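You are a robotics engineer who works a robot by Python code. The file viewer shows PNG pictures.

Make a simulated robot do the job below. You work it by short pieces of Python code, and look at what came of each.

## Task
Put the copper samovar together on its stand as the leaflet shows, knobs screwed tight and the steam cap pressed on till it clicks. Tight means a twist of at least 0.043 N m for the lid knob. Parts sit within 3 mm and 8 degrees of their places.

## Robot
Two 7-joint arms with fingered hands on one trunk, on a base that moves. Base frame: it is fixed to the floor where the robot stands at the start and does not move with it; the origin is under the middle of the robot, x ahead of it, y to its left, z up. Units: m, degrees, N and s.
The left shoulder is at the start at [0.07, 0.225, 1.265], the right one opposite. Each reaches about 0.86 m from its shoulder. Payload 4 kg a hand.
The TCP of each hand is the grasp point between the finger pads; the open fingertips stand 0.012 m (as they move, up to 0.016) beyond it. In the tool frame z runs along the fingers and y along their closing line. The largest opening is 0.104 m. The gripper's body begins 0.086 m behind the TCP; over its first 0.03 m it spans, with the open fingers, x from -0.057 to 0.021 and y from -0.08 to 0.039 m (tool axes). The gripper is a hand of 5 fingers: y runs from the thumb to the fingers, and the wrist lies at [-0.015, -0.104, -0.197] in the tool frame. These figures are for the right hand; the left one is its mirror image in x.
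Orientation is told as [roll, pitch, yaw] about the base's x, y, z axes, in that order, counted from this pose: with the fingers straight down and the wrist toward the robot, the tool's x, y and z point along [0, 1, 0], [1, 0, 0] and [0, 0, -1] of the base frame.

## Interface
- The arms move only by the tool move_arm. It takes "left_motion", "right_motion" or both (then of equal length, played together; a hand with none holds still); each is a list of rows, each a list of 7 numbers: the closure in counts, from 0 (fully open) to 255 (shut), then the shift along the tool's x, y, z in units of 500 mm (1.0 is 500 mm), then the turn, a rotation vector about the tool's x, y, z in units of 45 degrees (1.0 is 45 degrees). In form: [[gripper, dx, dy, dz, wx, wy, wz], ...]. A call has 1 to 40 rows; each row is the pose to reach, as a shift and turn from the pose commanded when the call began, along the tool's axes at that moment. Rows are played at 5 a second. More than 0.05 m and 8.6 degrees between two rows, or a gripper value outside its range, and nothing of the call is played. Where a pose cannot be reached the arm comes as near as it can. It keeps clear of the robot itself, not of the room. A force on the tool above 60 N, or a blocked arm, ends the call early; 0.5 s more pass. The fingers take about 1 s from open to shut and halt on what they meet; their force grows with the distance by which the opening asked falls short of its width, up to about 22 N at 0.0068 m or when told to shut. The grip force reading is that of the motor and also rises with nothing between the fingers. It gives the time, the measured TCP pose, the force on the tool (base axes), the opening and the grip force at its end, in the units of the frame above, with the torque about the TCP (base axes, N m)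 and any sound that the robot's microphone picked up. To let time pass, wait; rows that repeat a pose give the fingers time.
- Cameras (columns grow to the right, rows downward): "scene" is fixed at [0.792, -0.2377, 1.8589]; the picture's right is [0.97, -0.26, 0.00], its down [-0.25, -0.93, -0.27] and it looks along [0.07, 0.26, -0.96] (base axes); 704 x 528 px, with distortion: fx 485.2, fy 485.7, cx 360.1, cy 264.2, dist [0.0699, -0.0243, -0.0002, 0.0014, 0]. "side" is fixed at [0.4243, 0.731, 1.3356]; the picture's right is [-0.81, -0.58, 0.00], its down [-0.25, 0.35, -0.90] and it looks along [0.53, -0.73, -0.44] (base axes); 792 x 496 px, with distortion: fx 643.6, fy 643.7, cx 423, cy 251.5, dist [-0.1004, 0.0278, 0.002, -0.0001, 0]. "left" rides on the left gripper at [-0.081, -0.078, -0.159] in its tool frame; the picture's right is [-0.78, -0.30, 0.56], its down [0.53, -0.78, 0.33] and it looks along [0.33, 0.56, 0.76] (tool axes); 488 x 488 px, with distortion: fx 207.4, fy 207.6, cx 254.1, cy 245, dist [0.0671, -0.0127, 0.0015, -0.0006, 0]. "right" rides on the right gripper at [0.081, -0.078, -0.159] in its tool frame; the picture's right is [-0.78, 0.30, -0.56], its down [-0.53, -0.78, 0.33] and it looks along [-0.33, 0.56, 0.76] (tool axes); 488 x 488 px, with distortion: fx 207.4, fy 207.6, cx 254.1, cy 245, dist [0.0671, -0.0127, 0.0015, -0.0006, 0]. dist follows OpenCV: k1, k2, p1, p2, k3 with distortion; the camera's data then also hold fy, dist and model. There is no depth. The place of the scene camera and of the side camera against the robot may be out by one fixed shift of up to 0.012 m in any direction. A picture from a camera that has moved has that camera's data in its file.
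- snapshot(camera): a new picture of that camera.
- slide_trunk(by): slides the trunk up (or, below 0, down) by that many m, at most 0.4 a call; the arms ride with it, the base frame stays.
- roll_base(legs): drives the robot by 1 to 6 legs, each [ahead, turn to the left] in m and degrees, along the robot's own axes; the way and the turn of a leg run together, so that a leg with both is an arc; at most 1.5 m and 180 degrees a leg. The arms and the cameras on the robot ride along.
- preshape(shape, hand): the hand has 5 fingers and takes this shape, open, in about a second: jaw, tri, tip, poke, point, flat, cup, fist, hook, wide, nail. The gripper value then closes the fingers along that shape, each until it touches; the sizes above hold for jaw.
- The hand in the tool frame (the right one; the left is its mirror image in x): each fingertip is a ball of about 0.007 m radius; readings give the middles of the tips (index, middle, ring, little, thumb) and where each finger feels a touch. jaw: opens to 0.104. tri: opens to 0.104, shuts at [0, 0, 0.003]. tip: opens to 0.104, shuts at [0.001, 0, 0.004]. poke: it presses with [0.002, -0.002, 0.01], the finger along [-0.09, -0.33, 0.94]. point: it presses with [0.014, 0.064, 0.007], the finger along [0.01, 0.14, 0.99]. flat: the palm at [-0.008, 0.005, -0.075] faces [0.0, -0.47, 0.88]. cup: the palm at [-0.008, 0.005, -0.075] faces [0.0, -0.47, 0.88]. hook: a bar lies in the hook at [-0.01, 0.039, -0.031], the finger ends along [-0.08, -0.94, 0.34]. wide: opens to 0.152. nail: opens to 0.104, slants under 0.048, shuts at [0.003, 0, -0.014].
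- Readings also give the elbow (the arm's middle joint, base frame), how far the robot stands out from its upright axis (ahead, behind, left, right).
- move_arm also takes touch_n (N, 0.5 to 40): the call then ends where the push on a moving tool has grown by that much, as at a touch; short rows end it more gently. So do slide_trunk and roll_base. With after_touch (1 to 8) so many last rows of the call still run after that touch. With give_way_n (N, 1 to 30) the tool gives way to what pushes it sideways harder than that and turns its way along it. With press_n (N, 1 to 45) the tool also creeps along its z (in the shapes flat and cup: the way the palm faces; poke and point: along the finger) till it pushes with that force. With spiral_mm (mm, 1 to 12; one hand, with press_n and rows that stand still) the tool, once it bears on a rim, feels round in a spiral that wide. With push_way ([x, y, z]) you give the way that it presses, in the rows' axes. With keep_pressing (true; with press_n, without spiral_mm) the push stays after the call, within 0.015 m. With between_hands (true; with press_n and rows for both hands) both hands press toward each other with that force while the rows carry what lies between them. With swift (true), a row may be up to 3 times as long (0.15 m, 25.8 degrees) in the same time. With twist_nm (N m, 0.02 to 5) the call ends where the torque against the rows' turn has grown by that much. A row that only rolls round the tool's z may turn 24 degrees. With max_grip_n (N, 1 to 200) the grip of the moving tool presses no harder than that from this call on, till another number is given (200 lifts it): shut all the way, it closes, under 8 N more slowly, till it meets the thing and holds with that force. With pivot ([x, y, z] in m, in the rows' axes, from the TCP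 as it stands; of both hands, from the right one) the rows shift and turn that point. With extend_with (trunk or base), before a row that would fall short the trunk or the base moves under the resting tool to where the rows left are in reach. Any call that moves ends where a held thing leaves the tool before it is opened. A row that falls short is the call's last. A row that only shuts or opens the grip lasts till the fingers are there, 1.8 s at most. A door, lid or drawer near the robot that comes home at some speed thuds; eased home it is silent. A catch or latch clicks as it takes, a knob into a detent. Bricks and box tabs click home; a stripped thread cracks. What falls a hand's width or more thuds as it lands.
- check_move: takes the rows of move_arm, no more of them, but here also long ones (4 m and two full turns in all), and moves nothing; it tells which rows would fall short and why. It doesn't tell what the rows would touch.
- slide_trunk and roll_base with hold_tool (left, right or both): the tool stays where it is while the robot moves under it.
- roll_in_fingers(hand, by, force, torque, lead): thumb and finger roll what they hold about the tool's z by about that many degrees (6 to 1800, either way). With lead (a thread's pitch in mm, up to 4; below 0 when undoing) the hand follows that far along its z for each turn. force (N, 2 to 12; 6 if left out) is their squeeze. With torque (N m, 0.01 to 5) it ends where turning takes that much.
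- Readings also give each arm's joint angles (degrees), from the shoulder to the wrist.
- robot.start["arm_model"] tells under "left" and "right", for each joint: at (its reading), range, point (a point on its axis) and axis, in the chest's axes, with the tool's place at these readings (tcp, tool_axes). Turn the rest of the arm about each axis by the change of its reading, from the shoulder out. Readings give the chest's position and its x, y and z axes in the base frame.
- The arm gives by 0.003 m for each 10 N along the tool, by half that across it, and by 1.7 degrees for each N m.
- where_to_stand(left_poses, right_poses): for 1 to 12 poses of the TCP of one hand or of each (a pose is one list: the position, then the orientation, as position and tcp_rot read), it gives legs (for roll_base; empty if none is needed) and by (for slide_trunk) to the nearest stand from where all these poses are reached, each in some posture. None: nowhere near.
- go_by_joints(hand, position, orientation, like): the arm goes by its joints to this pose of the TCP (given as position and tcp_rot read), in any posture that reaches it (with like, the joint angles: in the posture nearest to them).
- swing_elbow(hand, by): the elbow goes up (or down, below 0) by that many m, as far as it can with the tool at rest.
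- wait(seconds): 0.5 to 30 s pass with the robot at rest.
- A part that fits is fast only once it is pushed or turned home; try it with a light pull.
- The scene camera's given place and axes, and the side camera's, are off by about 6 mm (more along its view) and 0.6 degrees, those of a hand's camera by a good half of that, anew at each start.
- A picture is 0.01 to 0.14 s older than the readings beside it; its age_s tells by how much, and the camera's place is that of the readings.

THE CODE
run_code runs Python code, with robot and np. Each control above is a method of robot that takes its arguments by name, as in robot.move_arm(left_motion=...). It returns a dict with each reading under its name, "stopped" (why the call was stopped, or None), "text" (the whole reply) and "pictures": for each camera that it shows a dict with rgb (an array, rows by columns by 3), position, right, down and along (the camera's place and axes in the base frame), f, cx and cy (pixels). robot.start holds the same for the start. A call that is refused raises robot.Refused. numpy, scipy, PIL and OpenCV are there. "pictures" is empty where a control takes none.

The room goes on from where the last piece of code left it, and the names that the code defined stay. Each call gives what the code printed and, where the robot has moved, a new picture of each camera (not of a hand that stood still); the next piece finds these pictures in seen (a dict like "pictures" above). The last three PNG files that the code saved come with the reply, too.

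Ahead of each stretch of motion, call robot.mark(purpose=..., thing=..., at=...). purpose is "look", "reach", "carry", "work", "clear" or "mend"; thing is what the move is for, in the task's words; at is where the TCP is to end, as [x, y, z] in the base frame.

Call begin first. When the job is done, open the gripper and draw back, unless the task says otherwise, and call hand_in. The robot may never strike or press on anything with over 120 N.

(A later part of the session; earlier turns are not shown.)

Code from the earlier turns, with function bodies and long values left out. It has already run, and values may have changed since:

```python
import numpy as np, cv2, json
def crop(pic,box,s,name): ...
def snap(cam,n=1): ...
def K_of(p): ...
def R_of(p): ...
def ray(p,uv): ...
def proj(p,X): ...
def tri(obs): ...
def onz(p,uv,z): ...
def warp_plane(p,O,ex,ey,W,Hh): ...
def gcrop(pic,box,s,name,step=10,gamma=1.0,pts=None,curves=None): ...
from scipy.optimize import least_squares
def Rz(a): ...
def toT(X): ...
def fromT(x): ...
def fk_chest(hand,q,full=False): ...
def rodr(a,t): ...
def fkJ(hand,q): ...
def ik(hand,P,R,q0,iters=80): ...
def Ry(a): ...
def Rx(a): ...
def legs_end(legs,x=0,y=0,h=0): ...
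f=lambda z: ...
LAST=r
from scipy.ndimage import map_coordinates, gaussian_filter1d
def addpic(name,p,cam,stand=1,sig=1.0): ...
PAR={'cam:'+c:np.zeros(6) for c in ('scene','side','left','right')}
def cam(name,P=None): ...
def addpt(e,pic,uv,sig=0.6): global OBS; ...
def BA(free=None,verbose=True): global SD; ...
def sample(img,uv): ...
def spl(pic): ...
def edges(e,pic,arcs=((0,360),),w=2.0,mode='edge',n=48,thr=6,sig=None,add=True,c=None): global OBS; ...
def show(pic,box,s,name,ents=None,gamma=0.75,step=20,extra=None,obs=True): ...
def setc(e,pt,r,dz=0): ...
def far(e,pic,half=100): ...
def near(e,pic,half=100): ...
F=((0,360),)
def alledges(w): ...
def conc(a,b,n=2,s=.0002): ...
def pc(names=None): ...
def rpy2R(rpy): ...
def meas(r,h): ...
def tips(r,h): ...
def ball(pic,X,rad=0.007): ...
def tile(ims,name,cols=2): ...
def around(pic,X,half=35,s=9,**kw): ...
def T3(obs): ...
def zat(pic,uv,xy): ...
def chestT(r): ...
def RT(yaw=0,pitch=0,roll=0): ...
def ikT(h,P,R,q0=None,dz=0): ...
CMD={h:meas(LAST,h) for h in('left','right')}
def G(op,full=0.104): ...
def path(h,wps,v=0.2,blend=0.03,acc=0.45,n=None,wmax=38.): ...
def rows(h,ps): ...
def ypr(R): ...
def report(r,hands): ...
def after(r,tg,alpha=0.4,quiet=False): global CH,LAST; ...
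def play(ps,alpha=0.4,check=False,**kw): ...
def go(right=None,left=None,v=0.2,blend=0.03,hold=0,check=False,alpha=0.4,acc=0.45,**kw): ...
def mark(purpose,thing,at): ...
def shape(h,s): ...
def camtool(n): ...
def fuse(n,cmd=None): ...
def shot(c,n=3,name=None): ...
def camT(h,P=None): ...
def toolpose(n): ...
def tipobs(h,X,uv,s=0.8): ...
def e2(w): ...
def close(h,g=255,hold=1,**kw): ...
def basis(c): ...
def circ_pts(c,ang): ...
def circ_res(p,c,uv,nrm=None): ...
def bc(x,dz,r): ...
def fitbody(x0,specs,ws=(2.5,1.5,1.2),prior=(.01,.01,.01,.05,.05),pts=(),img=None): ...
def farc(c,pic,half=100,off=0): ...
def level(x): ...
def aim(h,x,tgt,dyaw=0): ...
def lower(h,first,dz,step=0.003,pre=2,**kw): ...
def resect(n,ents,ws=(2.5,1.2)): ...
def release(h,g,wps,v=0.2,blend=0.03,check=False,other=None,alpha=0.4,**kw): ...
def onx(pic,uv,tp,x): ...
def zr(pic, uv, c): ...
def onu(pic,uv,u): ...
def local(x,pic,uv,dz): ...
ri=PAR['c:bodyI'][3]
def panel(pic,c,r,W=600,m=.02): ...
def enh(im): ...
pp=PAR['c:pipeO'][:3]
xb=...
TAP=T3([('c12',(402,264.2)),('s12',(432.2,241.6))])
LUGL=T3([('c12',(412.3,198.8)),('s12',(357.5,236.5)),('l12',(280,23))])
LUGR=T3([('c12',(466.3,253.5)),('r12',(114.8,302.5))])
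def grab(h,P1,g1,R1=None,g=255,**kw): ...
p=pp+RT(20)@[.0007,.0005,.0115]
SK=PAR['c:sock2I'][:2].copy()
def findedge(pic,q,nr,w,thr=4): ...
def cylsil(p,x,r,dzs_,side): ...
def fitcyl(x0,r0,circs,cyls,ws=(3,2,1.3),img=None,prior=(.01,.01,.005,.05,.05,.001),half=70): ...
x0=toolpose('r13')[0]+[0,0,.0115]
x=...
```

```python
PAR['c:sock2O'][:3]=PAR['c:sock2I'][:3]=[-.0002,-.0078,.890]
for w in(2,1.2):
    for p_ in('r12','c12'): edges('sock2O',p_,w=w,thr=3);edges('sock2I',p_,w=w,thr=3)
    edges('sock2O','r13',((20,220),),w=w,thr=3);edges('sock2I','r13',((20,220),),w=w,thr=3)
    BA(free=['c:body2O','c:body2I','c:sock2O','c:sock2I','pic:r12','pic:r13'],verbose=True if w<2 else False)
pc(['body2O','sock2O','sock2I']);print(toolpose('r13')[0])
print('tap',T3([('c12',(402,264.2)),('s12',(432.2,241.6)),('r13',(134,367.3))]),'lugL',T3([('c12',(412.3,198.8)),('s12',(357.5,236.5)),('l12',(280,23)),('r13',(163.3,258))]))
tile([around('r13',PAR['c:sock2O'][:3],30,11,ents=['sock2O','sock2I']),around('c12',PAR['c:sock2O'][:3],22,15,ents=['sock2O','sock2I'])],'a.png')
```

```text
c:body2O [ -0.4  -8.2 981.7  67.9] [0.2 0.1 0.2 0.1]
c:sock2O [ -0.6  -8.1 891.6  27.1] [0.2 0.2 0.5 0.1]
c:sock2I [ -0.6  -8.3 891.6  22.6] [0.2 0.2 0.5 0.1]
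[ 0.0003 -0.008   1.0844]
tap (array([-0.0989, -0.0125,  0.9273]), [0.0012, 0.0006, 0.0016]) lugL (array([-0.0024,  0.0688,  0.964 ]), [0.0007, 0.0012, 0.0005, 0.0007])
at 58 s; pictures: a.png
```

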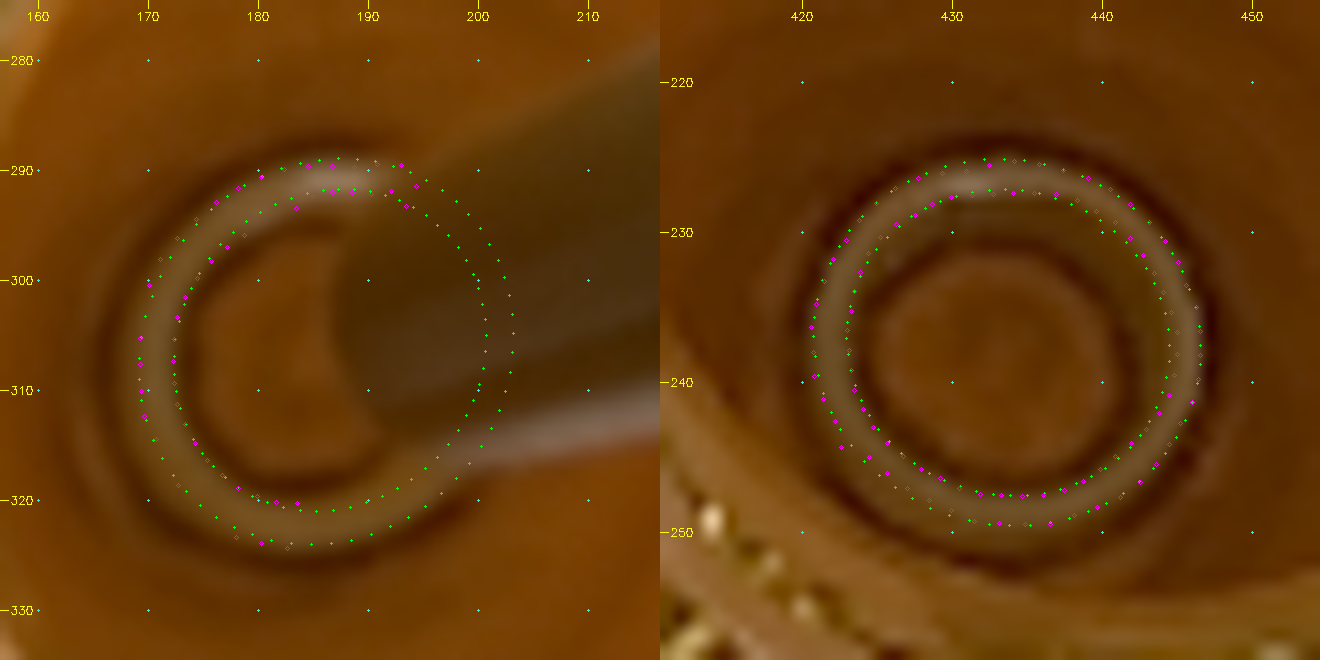

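```python
CMD['right']=toolpose('r13');SK=np.array([-.0005,-.0082])
t1=aim('right',x,[SK[0],SK[1],.899+.149])
go(right=[t1],v=0.1,alpha=0.0)
r=lower('right',(CMD['right'][0]-[0,0,.004],CMD['right'][1]),0.03,step=0.0045,pre=1,touch_n=4)
shot('right',name='r14');shot('side',name='s14')
```

```text
right miss mm [ 0.3  1.4 -0. ] deg [-0.21 -0.01  0.02]
t 59.0 stopped: None
   right_touch: [[0.0066, 0.017, 0.0036], [-0.0085, 0.0181, 0.0036], -, -, [-0.0002, -0.0196, 0.0027]]
   right joints allow a turn about the tool's z of: [140.0, -190.0]
right P [  -2.    -4.7 1036.6] ypr [20.  -0.8 -0.1] F [-0.   0.4 -1.5] M [0.04 0.   0.01] open 0.0272 grip 22.0 tri q [56.1, 25.3, -53.4, 107.2, 37.7, -88.1, 40.7]
right miss mm [ 0.7  1.  14.2] deg [-0.21 -0.01  0.02]
t 60.9 stopped: stopped in row 7 (right hand): the force on the tool changed by as much as was asked; the commanded pose now lies on the row's line, as far along as the tool got
   right_touch: [[0.0068, 0.0171, 0.0038], [-0.0083, 0.0177, 0.004], -, -, [-0.002, -0.0198, 0.0027]]
   right joints allow a turn about the tool's z of: [50.0, -190.0]
   stopped in row 7 (right hand): the force on the tool changed by as much as was asked; the commanded pose now lies on the row's line, as far along as the tool got
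right P [  -1.6   -5.1 1016.8] ypr [20.  -0.8 -0.1] F [ 0.3 -0.8 -0.5] M [ 0.   -0.02  0.  ] open 0.0272 grip 22.3 tri q [53.9, 25.7, -54.2, 106.6, 35.9, -85.8, 40.5]
at 61 s; pictures: scene, right, side
```

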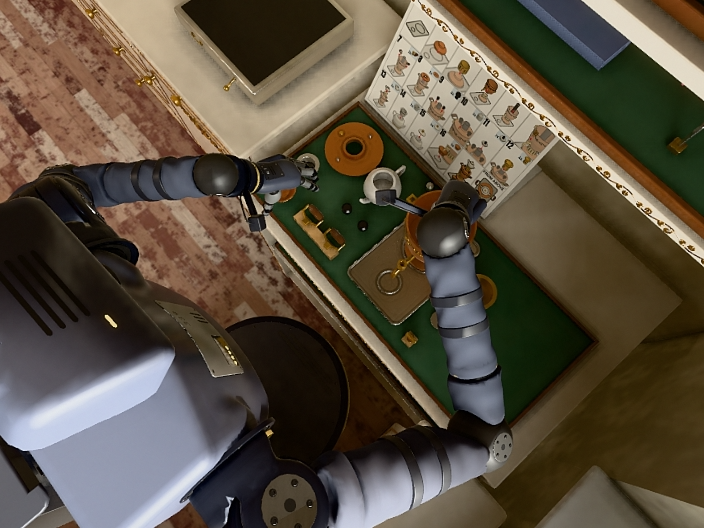

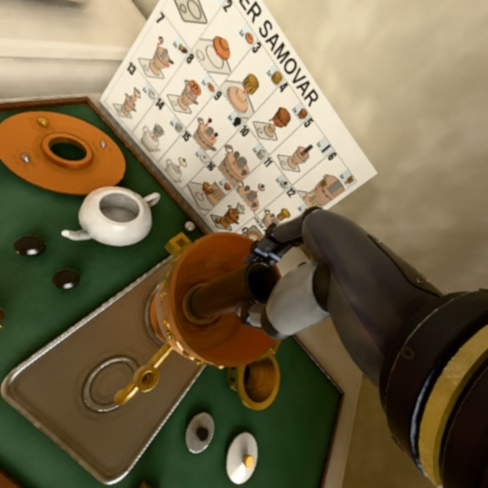

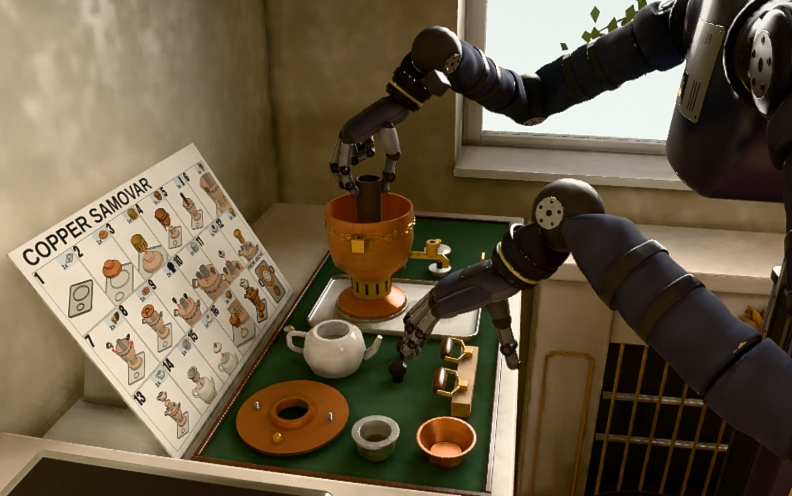

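```python
resect('r14',['potI','lidI','dampO','tlidO',('body2O',((60,260),))])
x0=toolpose('r14')[0]+[.001,-.002,.0115]
xp=fitcyl(x0,.0196,[(0,None,'r14',((30,150),)),(0,None,'s14',((200,340),))],[('s14',np.linspace(-.03,-.065,10)),('r14',np.linspace(-.035,-.125,16))])
tile([around('r1',[-.171,-.133,.845],24,14,gamma=.6),around('scene',[-.171,-.133,.845],14,24,gamma=.6),around('side',[-.171,-.133,.84],22,15,gamma=.6),around('r11',[-.171,-.133,.84],34,10,gamma=.6)],'a.png')
for p_,R_ in[((-.171,-.133,.848),RT(90,0,-20)),((-.099,-.012,.97),RT(90,0,-20)),((-.099,-.012,.948),RT(90,0,-20))]:
    q,err,mg,_=ikT('right',p_,R_);print(mg,err,q.round())
```

```text
r14 tool [  -1.9   -5.1 1016.1] [19.97 -0.82  0.04] corr [-0.1 -0.3 -0.3]
pos [   0.1   -7.2 1027.1] tilt [-0.5  1.1] r 19.2 sd [0.3 0.4 0.3] [0.5 0.3] [(15, 0.21), (19, 0.12), (10, 0.51), (10, 0.21), (12, 0.38), (15, 0.37)]
23.45014857956626 2.8025865853681615e-16 [ 28.  65. -65. 121.  64. -34. -48.]
24.793815613075566 4.515243854130763e-16 [ 53.  44. -66. 119.  63. -58. -28.]
26.323729272134102 1.6363795870640928e-16 [ 50.  43. -67. 118.  61. -56. -29.]
at 61 s; pictures: a.png
```

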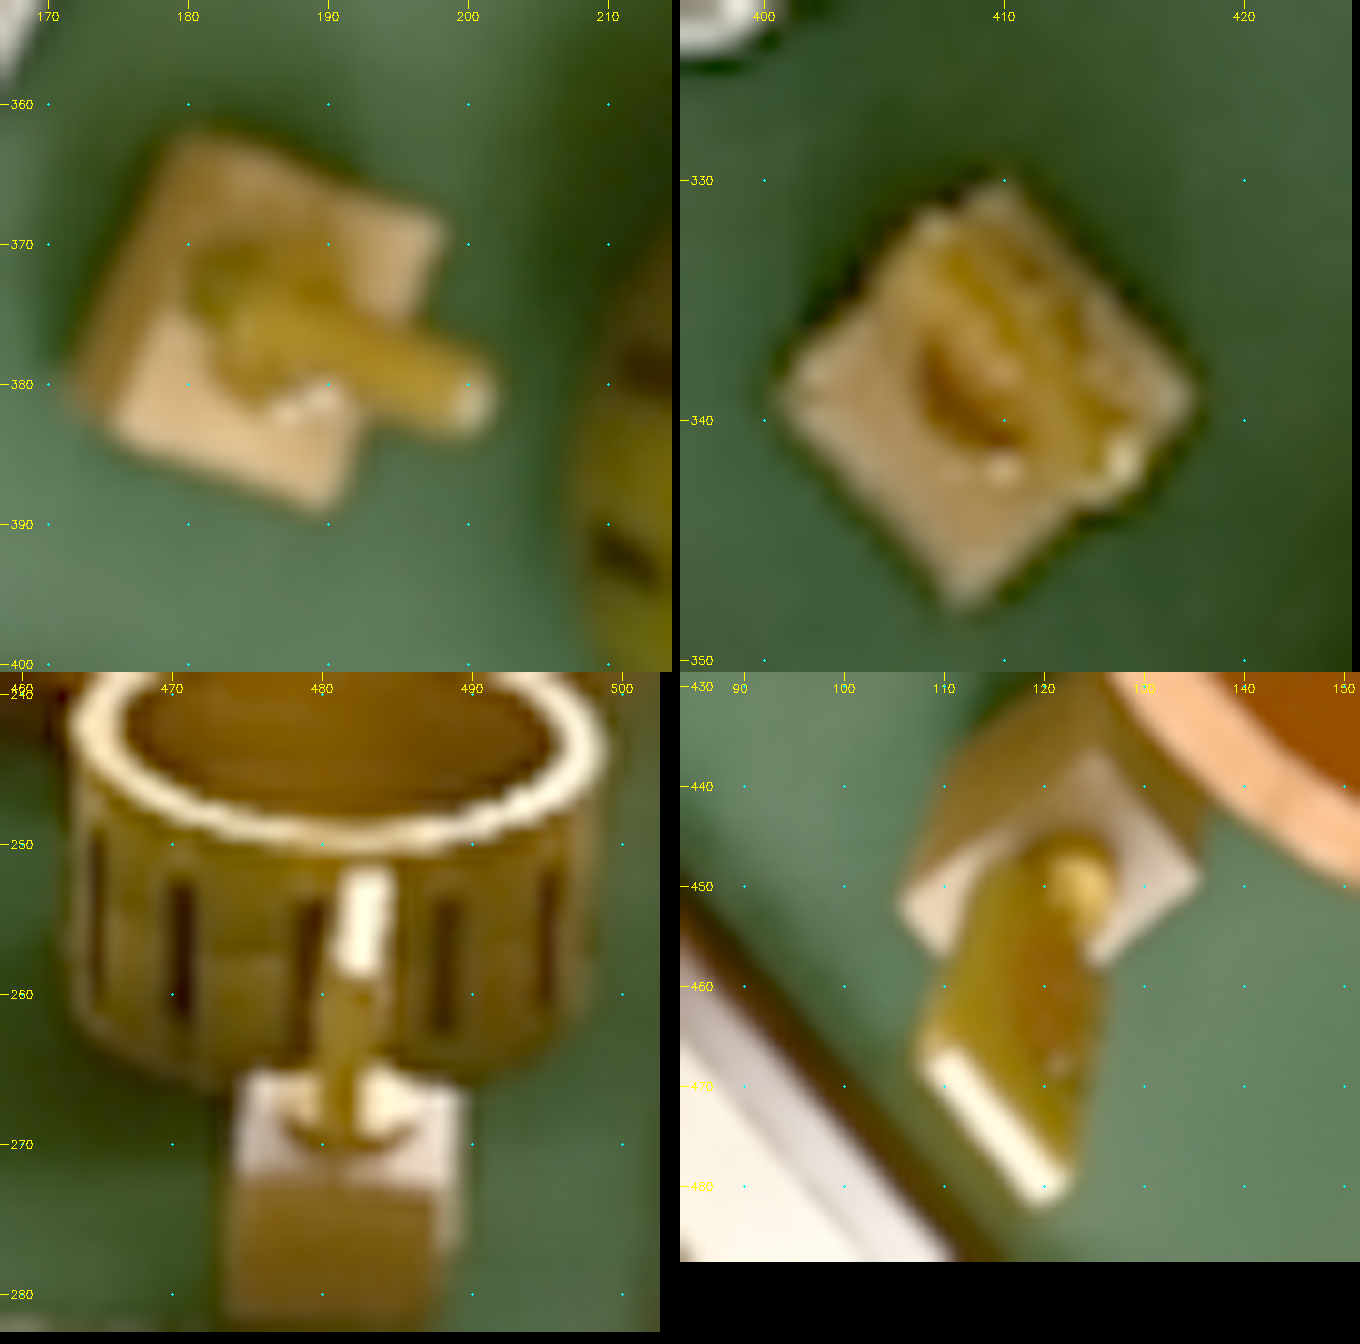

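```python
KL=T3([('r1',(184.5,375.5)),('r5',(161.5,227)),('r11',(109.3,467.5)),('side',(482.5,258.3)),('scene',(408,332.5))]);KR=T3([('r1',(200,381)),('r5',(193.7,246.3)),('r11',(120.3,480)),('side',(483,251.7)),('scene',(414.8,341.2))]);print(KL,KR)
print('block',T3([('r1',(175,383)),('side',(487.3,273.2)),('r11',(105.5,452.3)),('r5',(143.5,254))]),T3([('r1',(189.8,389.3)),('side',(489.3,265.3)),('r5',(175.7,270))]))
KC=(KL[0]+KR[0])/2
CMD['right']=toolpose('r14');P=CMD['right'][0]
RK=RT(90,0,-20)
mark('reach','tap key',KC+[0,0,-.006])
r=release('right',G(.056),[((P[0],P[1],1.055),),((-.125,-.105,1.035),RT(65,0,-10)),((KC[0],KC[1],.95),RK),((KC[0],KC[1],.888),)],v=0.18,blend=0.025)
shape('right','tip')
shot('right',name='r15');shot('side',name='s15');shot('scene',name='c15')
```

```text
(array([-0.1714, -0.1194,  0.8534]), [0.001, 0.0005, 0.0003, 0.0015, 0.0018]) (array([-0.1712, -0.1431,  0.8539]), [0.0003, 0.0006, 0.0013, 0.0013, 0.0003])
block (array([-0.1834, -0.1192,  0.8254]), [0.0007, 0.0007, 0.0001, 0.0004]) (array([-0.1844, -0.1439,  0.8287]), [0.0006, 0.0001, 0.0005])
right miss mm [ 0.6 -0.7  0.1] deg [-0.2 -0.2  0. ]
t 65.3 stopped: None
   right joints allow a turn about the tool's z of: [130.0, -220.0]
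right P [-170.7 -131.9  888.1] ypr [ 90.    0.2 -20.2] F [-0.1  0.6  0.6] M [ 0.01  0.   -0.01] open 0.0568 grip 0.1 tri q [24.3, 65.6, -54.6, 125.9, 65.3, -41.8, -46.5]
right tip 0.1001 [[-0.0012, 0.054, 0.0039], [-0.0088, -0.0041, -0.0428], [-0.0254, -0.0074, -0.0546], [-0.0358, -0.0076, -0.0604], [0.0002, -0.0592, 0.0024]]
at 66 s; pictures: scene, right, side
```

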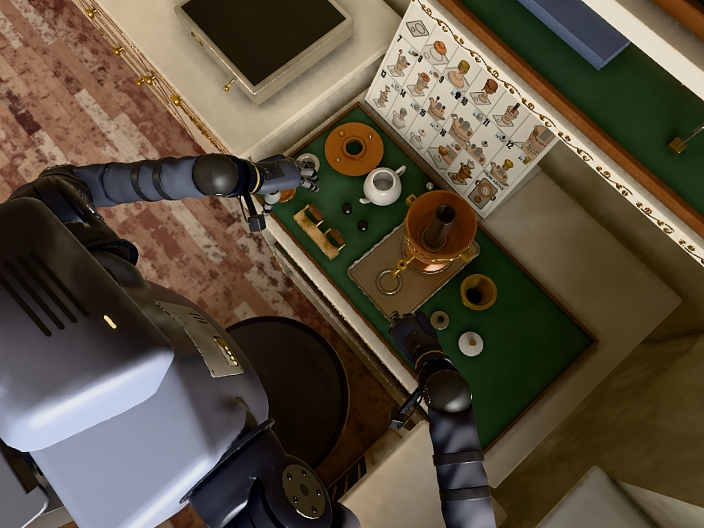

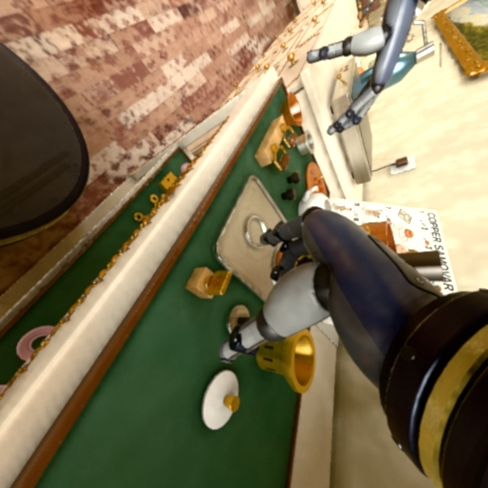

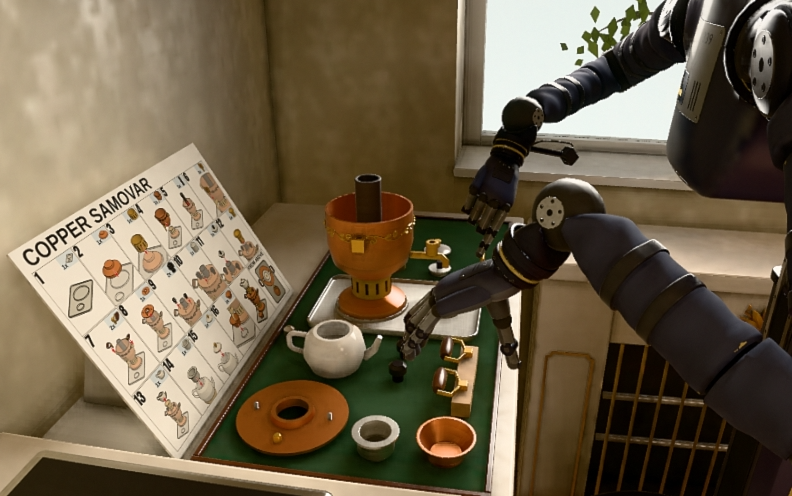

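```python
resect('r15',['tlidO',('crownO',((-150,-40),))])
P,R=toolpose('r15');T=P+np.array(LAST['right_fingertips'])@R.T;print(T[[0,4]])
def box(c,h,R=np.eye(3),n=6):
    o=[]
    for a in range(3):
        for s1 in(-1,1):
            for s2 in(-1,1):
                for t in np.linspace(-1,1,n):
                    v=np.roll([t,s1,s2],a);o.append(np.array(c)+R@(v*np.array(h)))
    return np.array(o)
kb=box(KC+[0,0,-.0105],(.0027,.0135,.011))
tile([around('r15',KC+[0,0,-.015],32,11,extra=[kb]),around('s15',KC+[0,0,.01],32,11,extra=[kb,ball('s15',T[0],.0065),ball('s15',T[4],.0075)],gamma=.55),around('r5',KC+[0,0,-.015],32,11,extra=[kb]),around('r11',KC+[0,0,-.015],32,11,extra=[kb])],'a.png')
xp=fitcyl([0,-.008,1.0275],.0196,[(0,None,'c15',((-60,140),)),(0,None,'s15',((200,340),))],[('s15',np.linspace(-.008,-.065,14)),('c15',np.linspace(-.01,-.1,16))])
```

```text
r15 tool [-170.3 -131.9  887.7] [ 89.91   0.19 -20.19] corr [ 0.4 -0.1 -0.1]
[[-0.1677 -0.078   0.8843]
 [-0.1697 -0.1912  0.8856]]
pos [   1.8   -8.1 1026.9] tilt [0.8 0.5] r 18.8 sd [0.3 0.5 0.3] [0.5 0.6] [(27, 0.35), (19, 0.03), (14, 0.25), (14, 0.21), (16, 0.24), (16, 0.16)]
at 66 s; pictures: a.png
```

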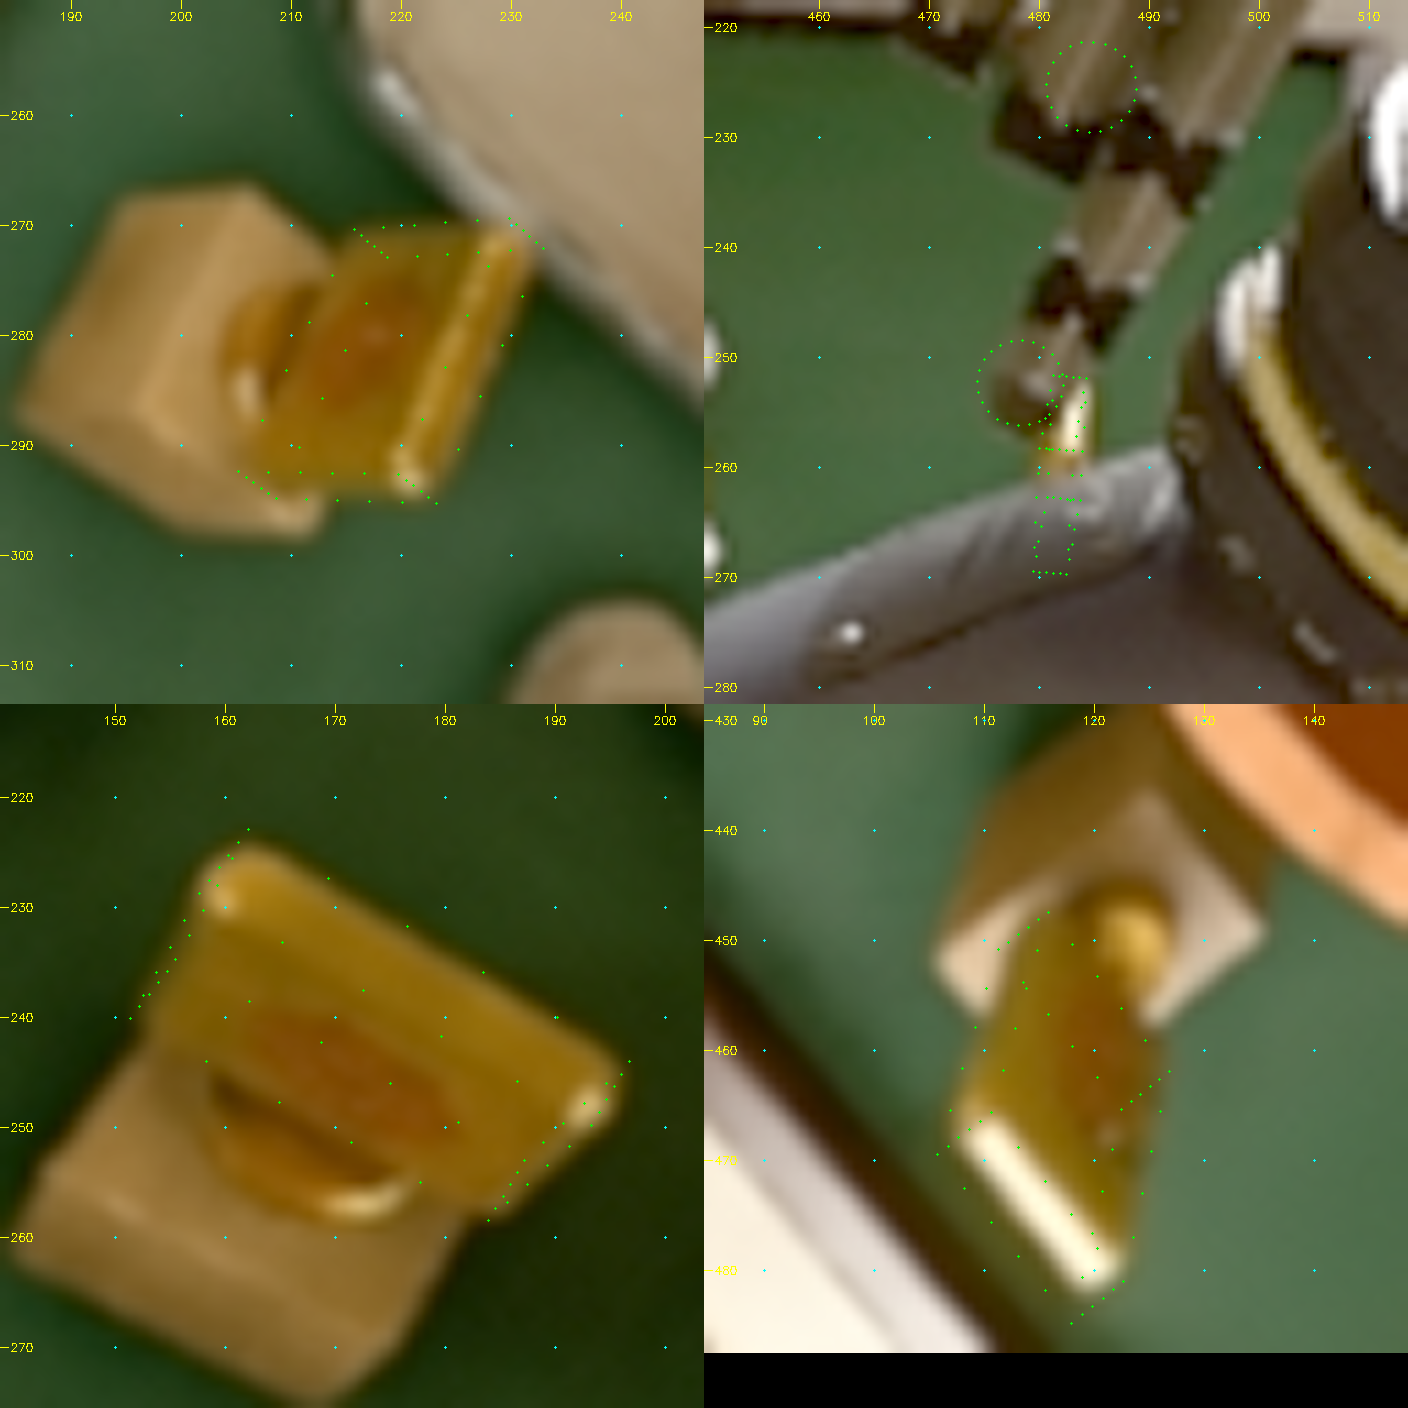

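```python
CMD['right']=toolpose('r15')
p=np.array([KC[0]-.0007,KC[1]+.001,.849])
go(right=[((p[0],p[1],.865),RK,G(.046)),(p,RK,G(.04))],v=0.08,blend=0.01,alpha=0.2)
shot('right',name='r16');shot('side',name='s16')
resect('r16',['tlidO',('crownO',((-150,-40),))])
P,R=toolpose('r16');T=P+np.array(LAST['right_fingertips'])@R.T;print(T[[0,4]],LAST['right_fingertips'])
kb=box(KC+[0,0,-.0105],(.003,.013,.011))
tile([around('r16',KC+[0,0,-.01],45,8,extra=[kb,ball('r16',T[0],.0065),ball('r16',T[4],.0075)]),around('s16',KC+[0,0,.01],32,11,extra=[kb,ball('s16',T[0],.0065),ball('s16',T[4],.0075)],gamma=.55)],'a.png')
```

```text
right miss mm [-1.   0.7 -0.9] deg [ 0.2  0.2 -0.1]
t 67.5 stopped: None
   right joints allow a turn about the tool's z of: [110.0, -220.0]
right P [-173.  -129.5  848.1] ypr [ 89.9  -0.2 -19.8] F [ 0.6 -0.8 -0.9] M [ 0.01 -0.    0.05] open 0.0426 grip 4.9 tip q [21.3, 63.0, -57.0, 120.9, 63.5, -37.8, -49.8]
r16 tool [-173.2 -131.2  847.3] [ 89.77  -0.2  -19.76] corr [ 0.5 -1.1 -0.4]
[[-0.1717 -0.1059  0.8441]
 [-0.1724 -0.1588  0.8457]] [[-0.0002, 0.0253, 0.0035], [-0.0088, -0.0042, -0.0487], [-0.0249, -0.0071, -0.056], [-0.0361, -0.009, -0.0619], [-0.0003, -0.0276, 0.0017]]
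at 68 s; pictures: scene, right, side, a.png
```

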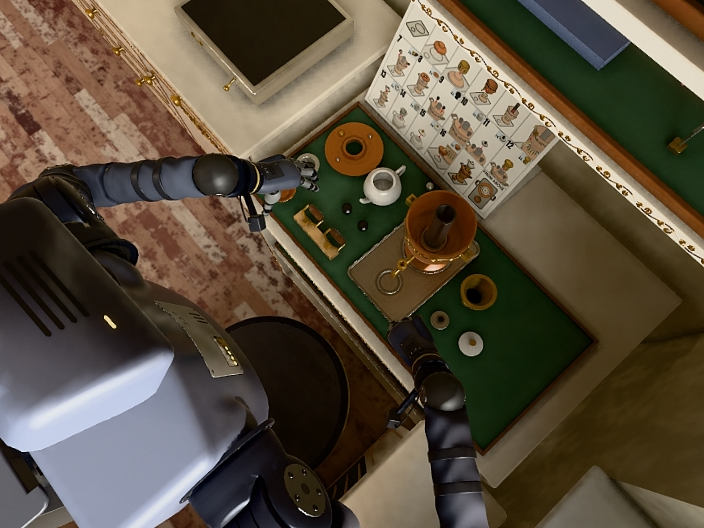

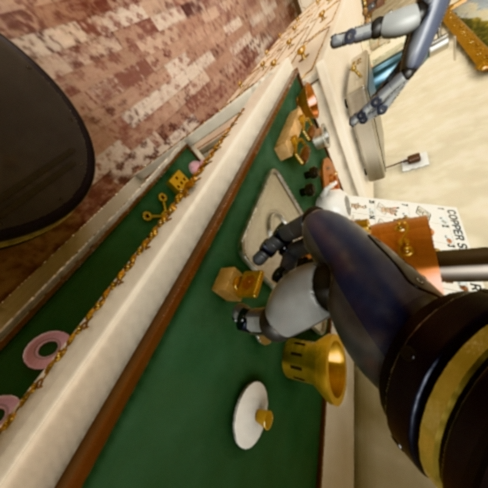

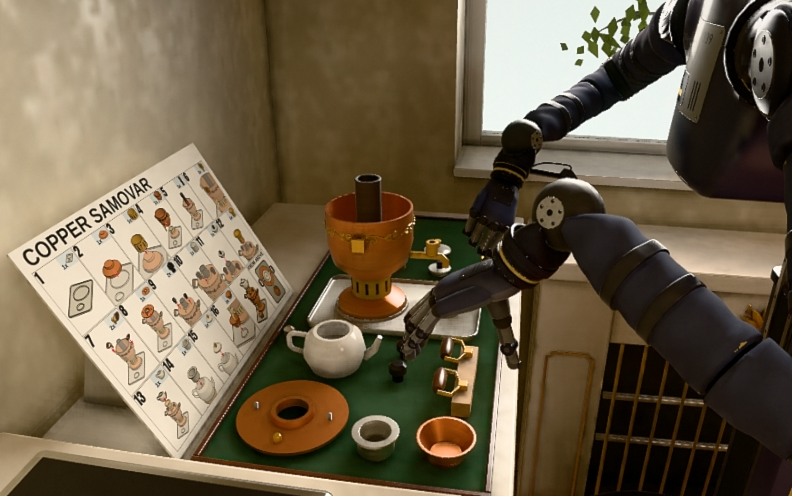

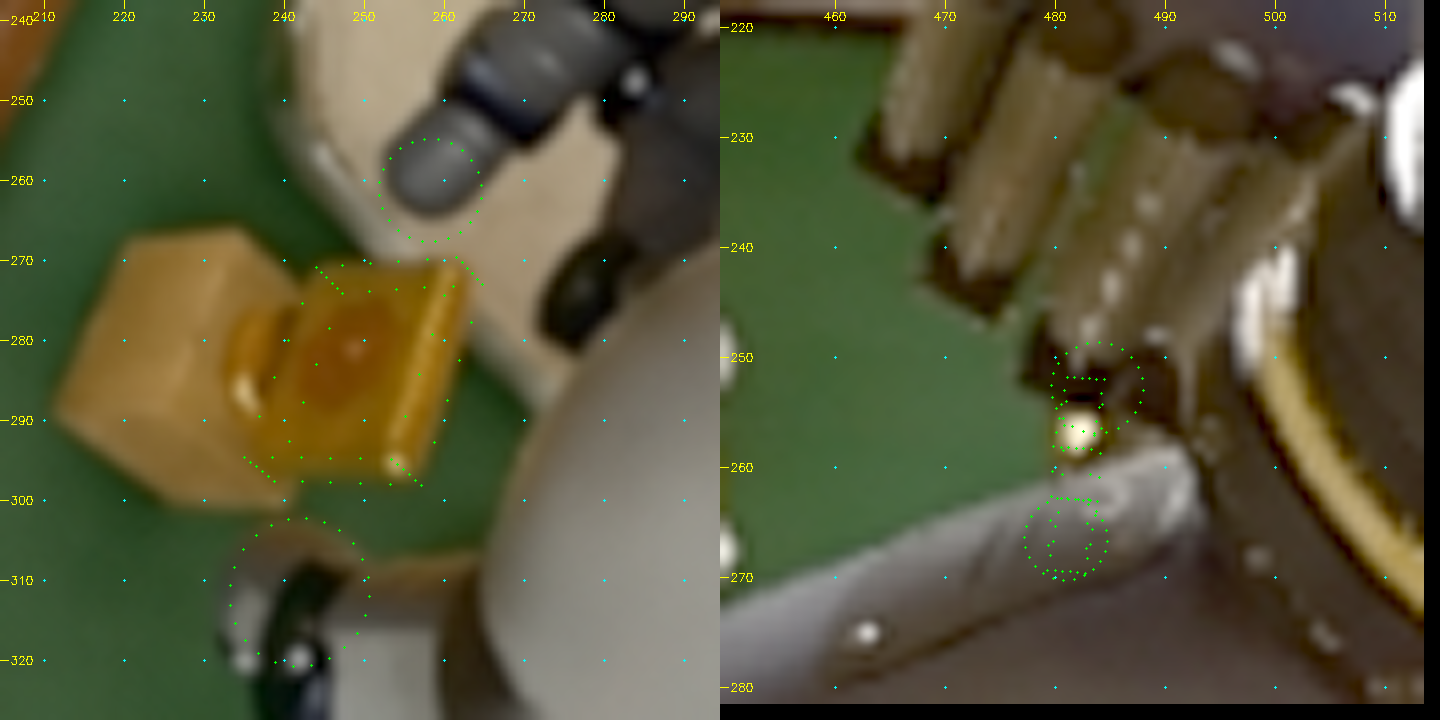

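```python
CMD['right']=toolpose('r16');P16=CMD['right'][0].copy()
r=close('right',hold=2,max_grip_n=8)
assert r['right_opening']>0.018
TAPP=np.array([-.0989,-.0125,.9273])
off=P16-KC   # TCP relative to paddle top centre
mark('carry','tap key',TAPP+[0,0,.0265]+off)
hov=TAPP+[0,0,.0265+.026]+off
r=go(right=[((P16[0],P16[1],.90),),((-.15,-.09,hov[2]+.012),),((hov[0]-.005,hov[1]-.005,hov[2]+.012),),(hov,)],v=0.14,blend=0.02,hold=1,acc=.3)
shot('right',name='r17');shot('side',name='s17');shot('scene',name='c17');shot('left',name='l17',n=2)
tile([around('r17',TAPP+[0,0,.025],55,6.4,gamma=.7),around('s17',TAPP+[0,0,.025],35,10,gamma=.6)],'a.png')
```

```text
right miss mm [0.4 1.6 1.1] deg [-0.1  -0.04  0.13]
t 68.8 stopped: None
   left_mean force: [0.18, -0.08, -0.15]
   right_mean force: [0.08, 0.02, 0.27]
   right_touch: [[0.0007, 0.0131, 0.0039], -, -, -, [-0.0003, -0.0148, 0.0036]]
   right joints allow a turn about the tool's z of: [110.0, -220.0]
right P [-172.8 -129.6  848.4] ypr [ 89.9  -0.1 -19.8] F [-0.1  0.   0.2] M [-0.01 -0.    0.01] open 0.0251 grip 7.7 tip q [21.4, 63.0, -56.9, 121.0, 63.5, -37.8, -49.8]
[[0.0006, 0.0181, 0.0041], [-0.0089, -0.0042, -0.0514], [-0.0254, -0.0071, -0.0593], [-0.0356, -0.0072, -0.0659], [0.0004, -0.0207, 0.0031]]
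right miss mm [-1.3  2.5  2.6] deg [-0.   -0.04  0.23]
t 71.7 stopped: None
   right_touch: [[0.0007, 0.0134, 0.0038], -, -, -, [-0.0005, -0.0154, 0.0029]]
   right joints allow a turn about the tool's z of: [140.0, -210.0]
right P [-102.1  -10.   976. ] ypr [ 90.   -0.2 -19.8] F [-0.2  1.2 -0.5] M [-0.03  0.03  0.01] open 0.0248 grip 8.0 tip q [44.7, 40.1, -55.6, 120.2, 61.1, -65.5, -30.6]
at 72 s; pictures: scene, right, side, a.png
```

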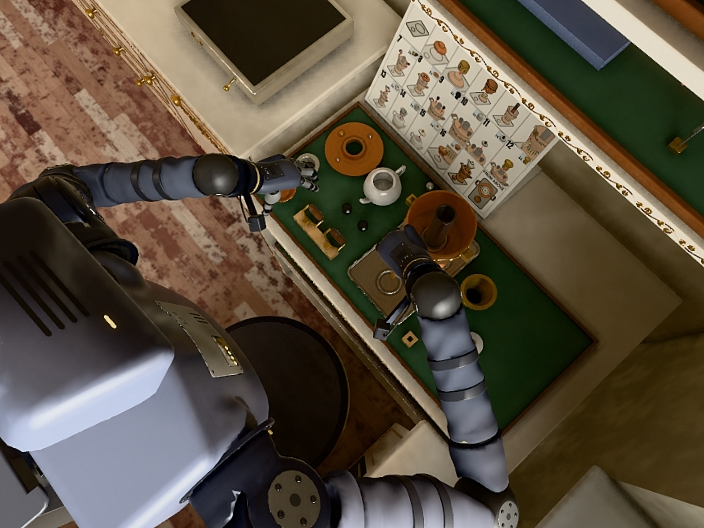

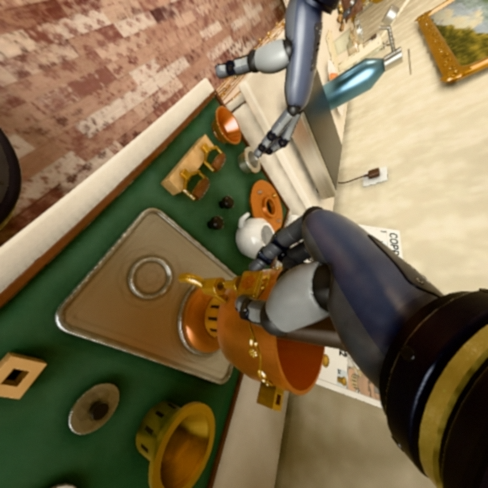

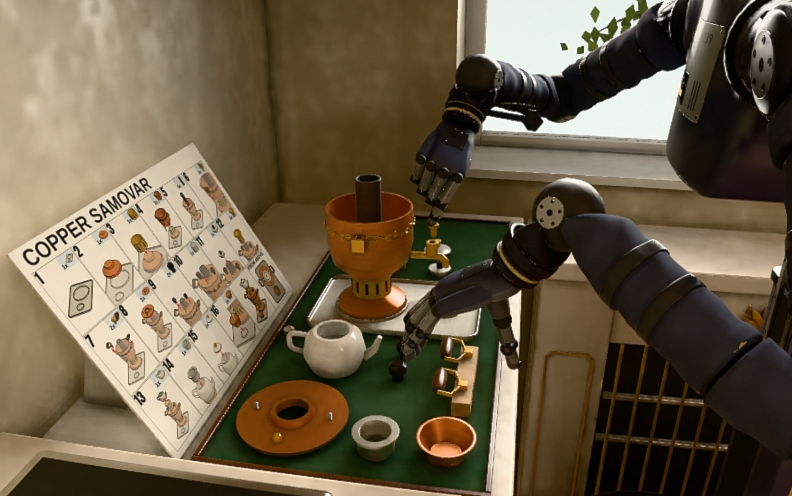

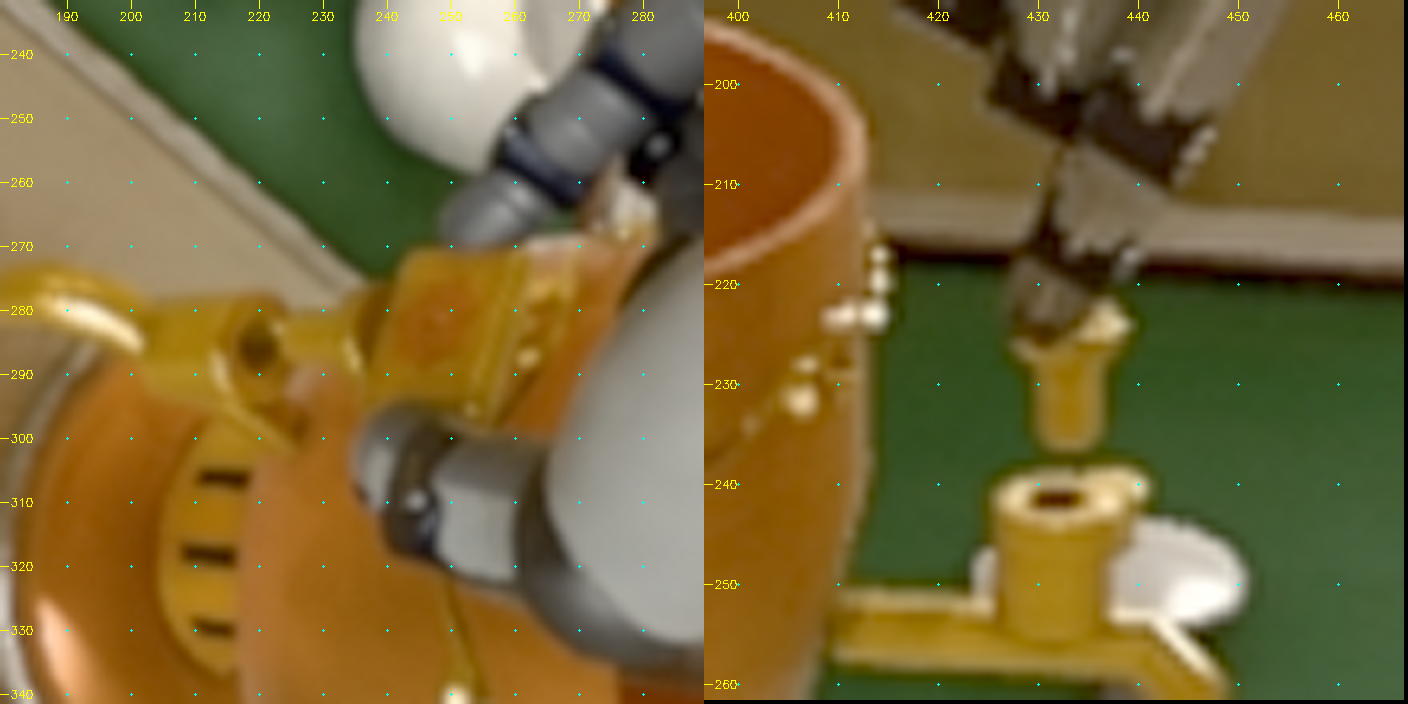

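```python
resect('r17',['dampO','crownO',('body2O',((230,350),)),('foot2O',((150,270),)),'bowlO'])
c=np.r_[TAPP,.0095];c2=np.r_[TAPP,.0048]
tile([enh(around('r17',TAPP+[0,0,.012],20,17.5,gamma=.8,step=5)),enh(around('s17',TAPP+[0,0,.012],16,22,gamma=.7,step=5)),around('r17',TAPP+[0,0,.012],20,17.5,extra=[c,c2],step=0),around('s17',TAPP+[0,0,.012],16,22,extra=[c,c2],step=0)],'a.png')
```

```text
r17 tool [-102.8  -11.7  975.8] [ 89.99  -0.16 -19.75] corr [ 0.3 -1.9 -0.1]
at 72 s; pictures: a.png
```

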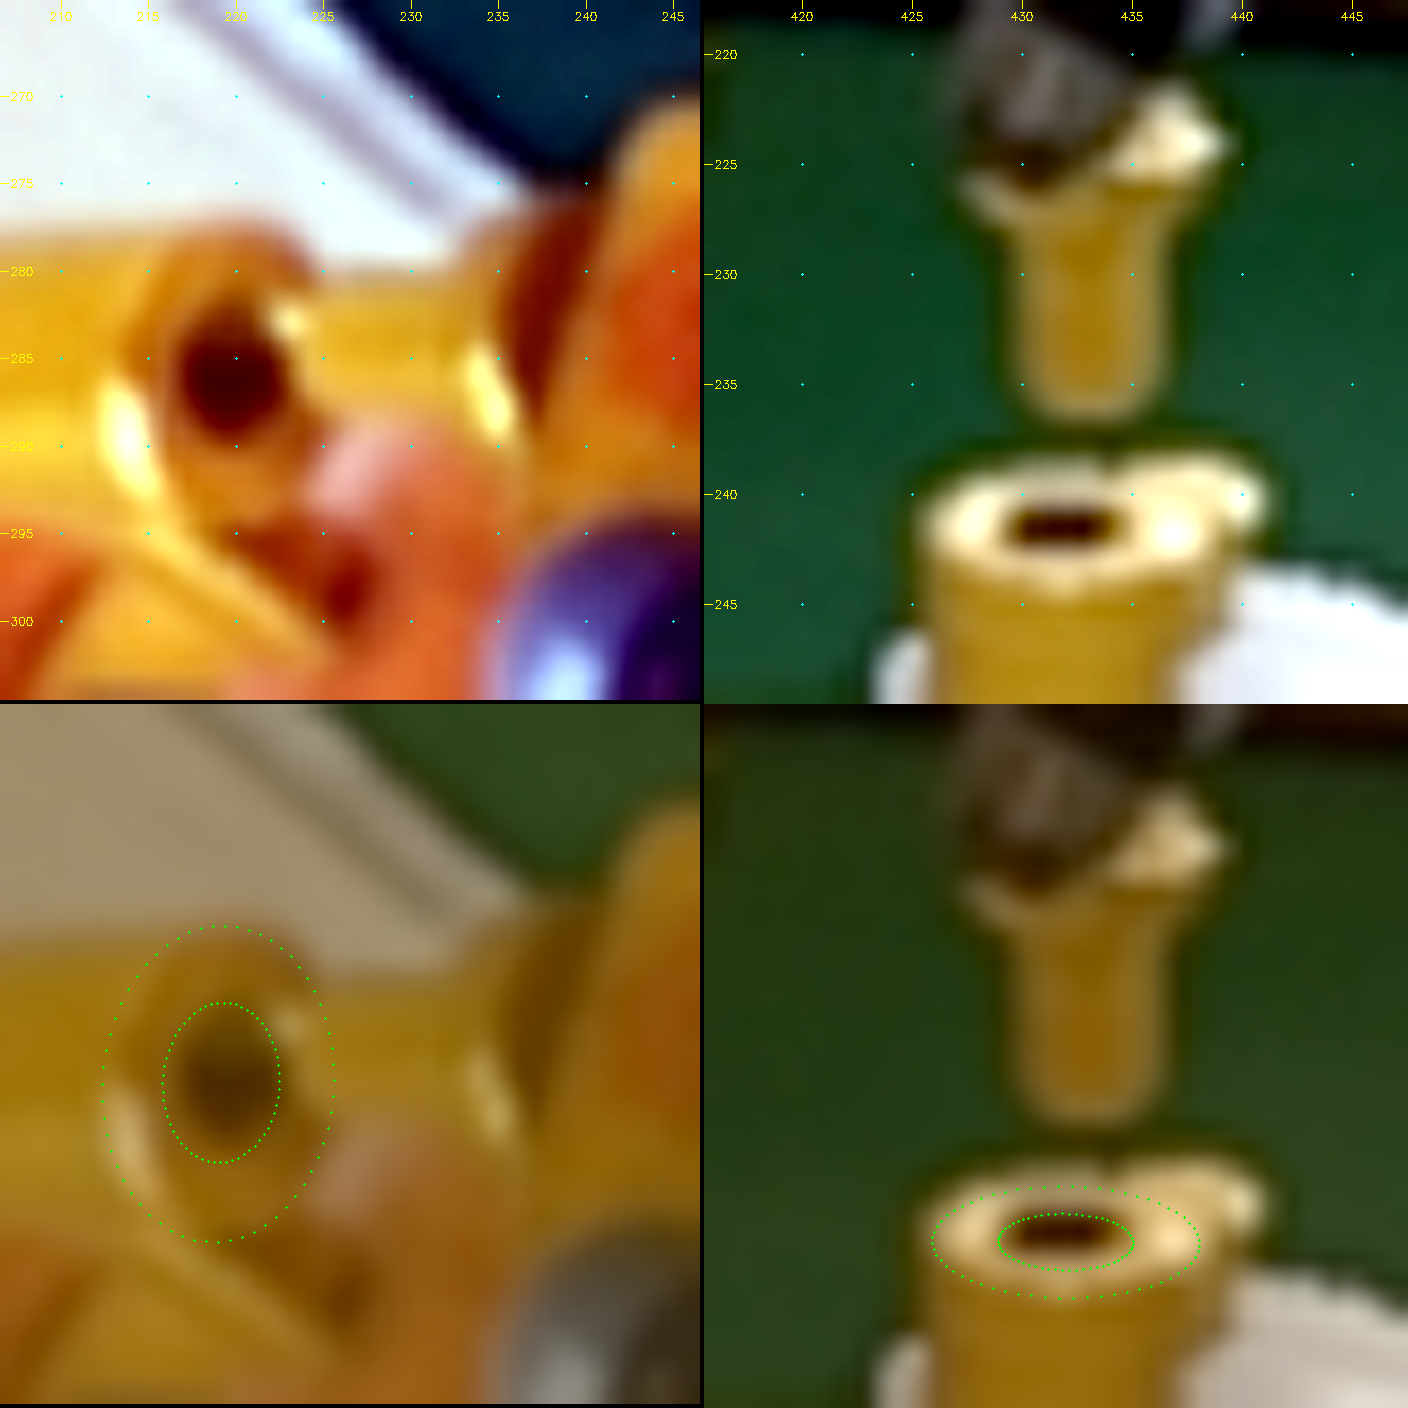

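```python
st=T3([('s17',(433.1,235.2)),('r17',(225,284.6))]);ho=T3([('s17',(432,241.6)),('r17',(219.5,286))]);print(st,ho)
d=ho[0]-st[0];print(d)
CMD['right']=toolpose('r17');P,R=CMD['right']
r=lower('right',(P+[d[0],d[1],-.004],R),0.028,step=0.004,touch_n=3)
```

```text
(array([-0.101 , -0.0124,  0.9387]), [0.0006, 0.0006]) (array([-0.099 , -0.0125,  0.9279]), [0.0001, 0.0001])
[ 0.002  -0.0001 -0.0108]
right miss mm [0.4 0.9 6.1] deg [ 0.04 -0.15  0.01]
t 74.2 stopped: stopped in row 9 (right hand): the force on the tool changed by as much as was asked; the commanded pose now lies on the row's line, as far along as the tool got
   right_touch: [[0.0001, 0.0133, 0.0042], -, -, -, [-0.0001, -0.0155, 0.0026]]
   right joints allow a turn about the tool's z of: [130.0, -210.0]
   stopped in row 9 (right hand): the force on the tool changed by as much as was asked; the commanded pose now lies on the row's line, as far along as the tool got
right P [-100.4  -10.9  949.9] ypr [ 90.   -0.2 -19.9] F [0.3 0.2 2.3] M [ 0.01 -0.    0.01] open 0.0249 grip 7.7 tip q [42.1, 40.0, -56.9, 117.9, 59.2, -62.2, -32.9]
at 74 s; pictures: scene, right, side
```

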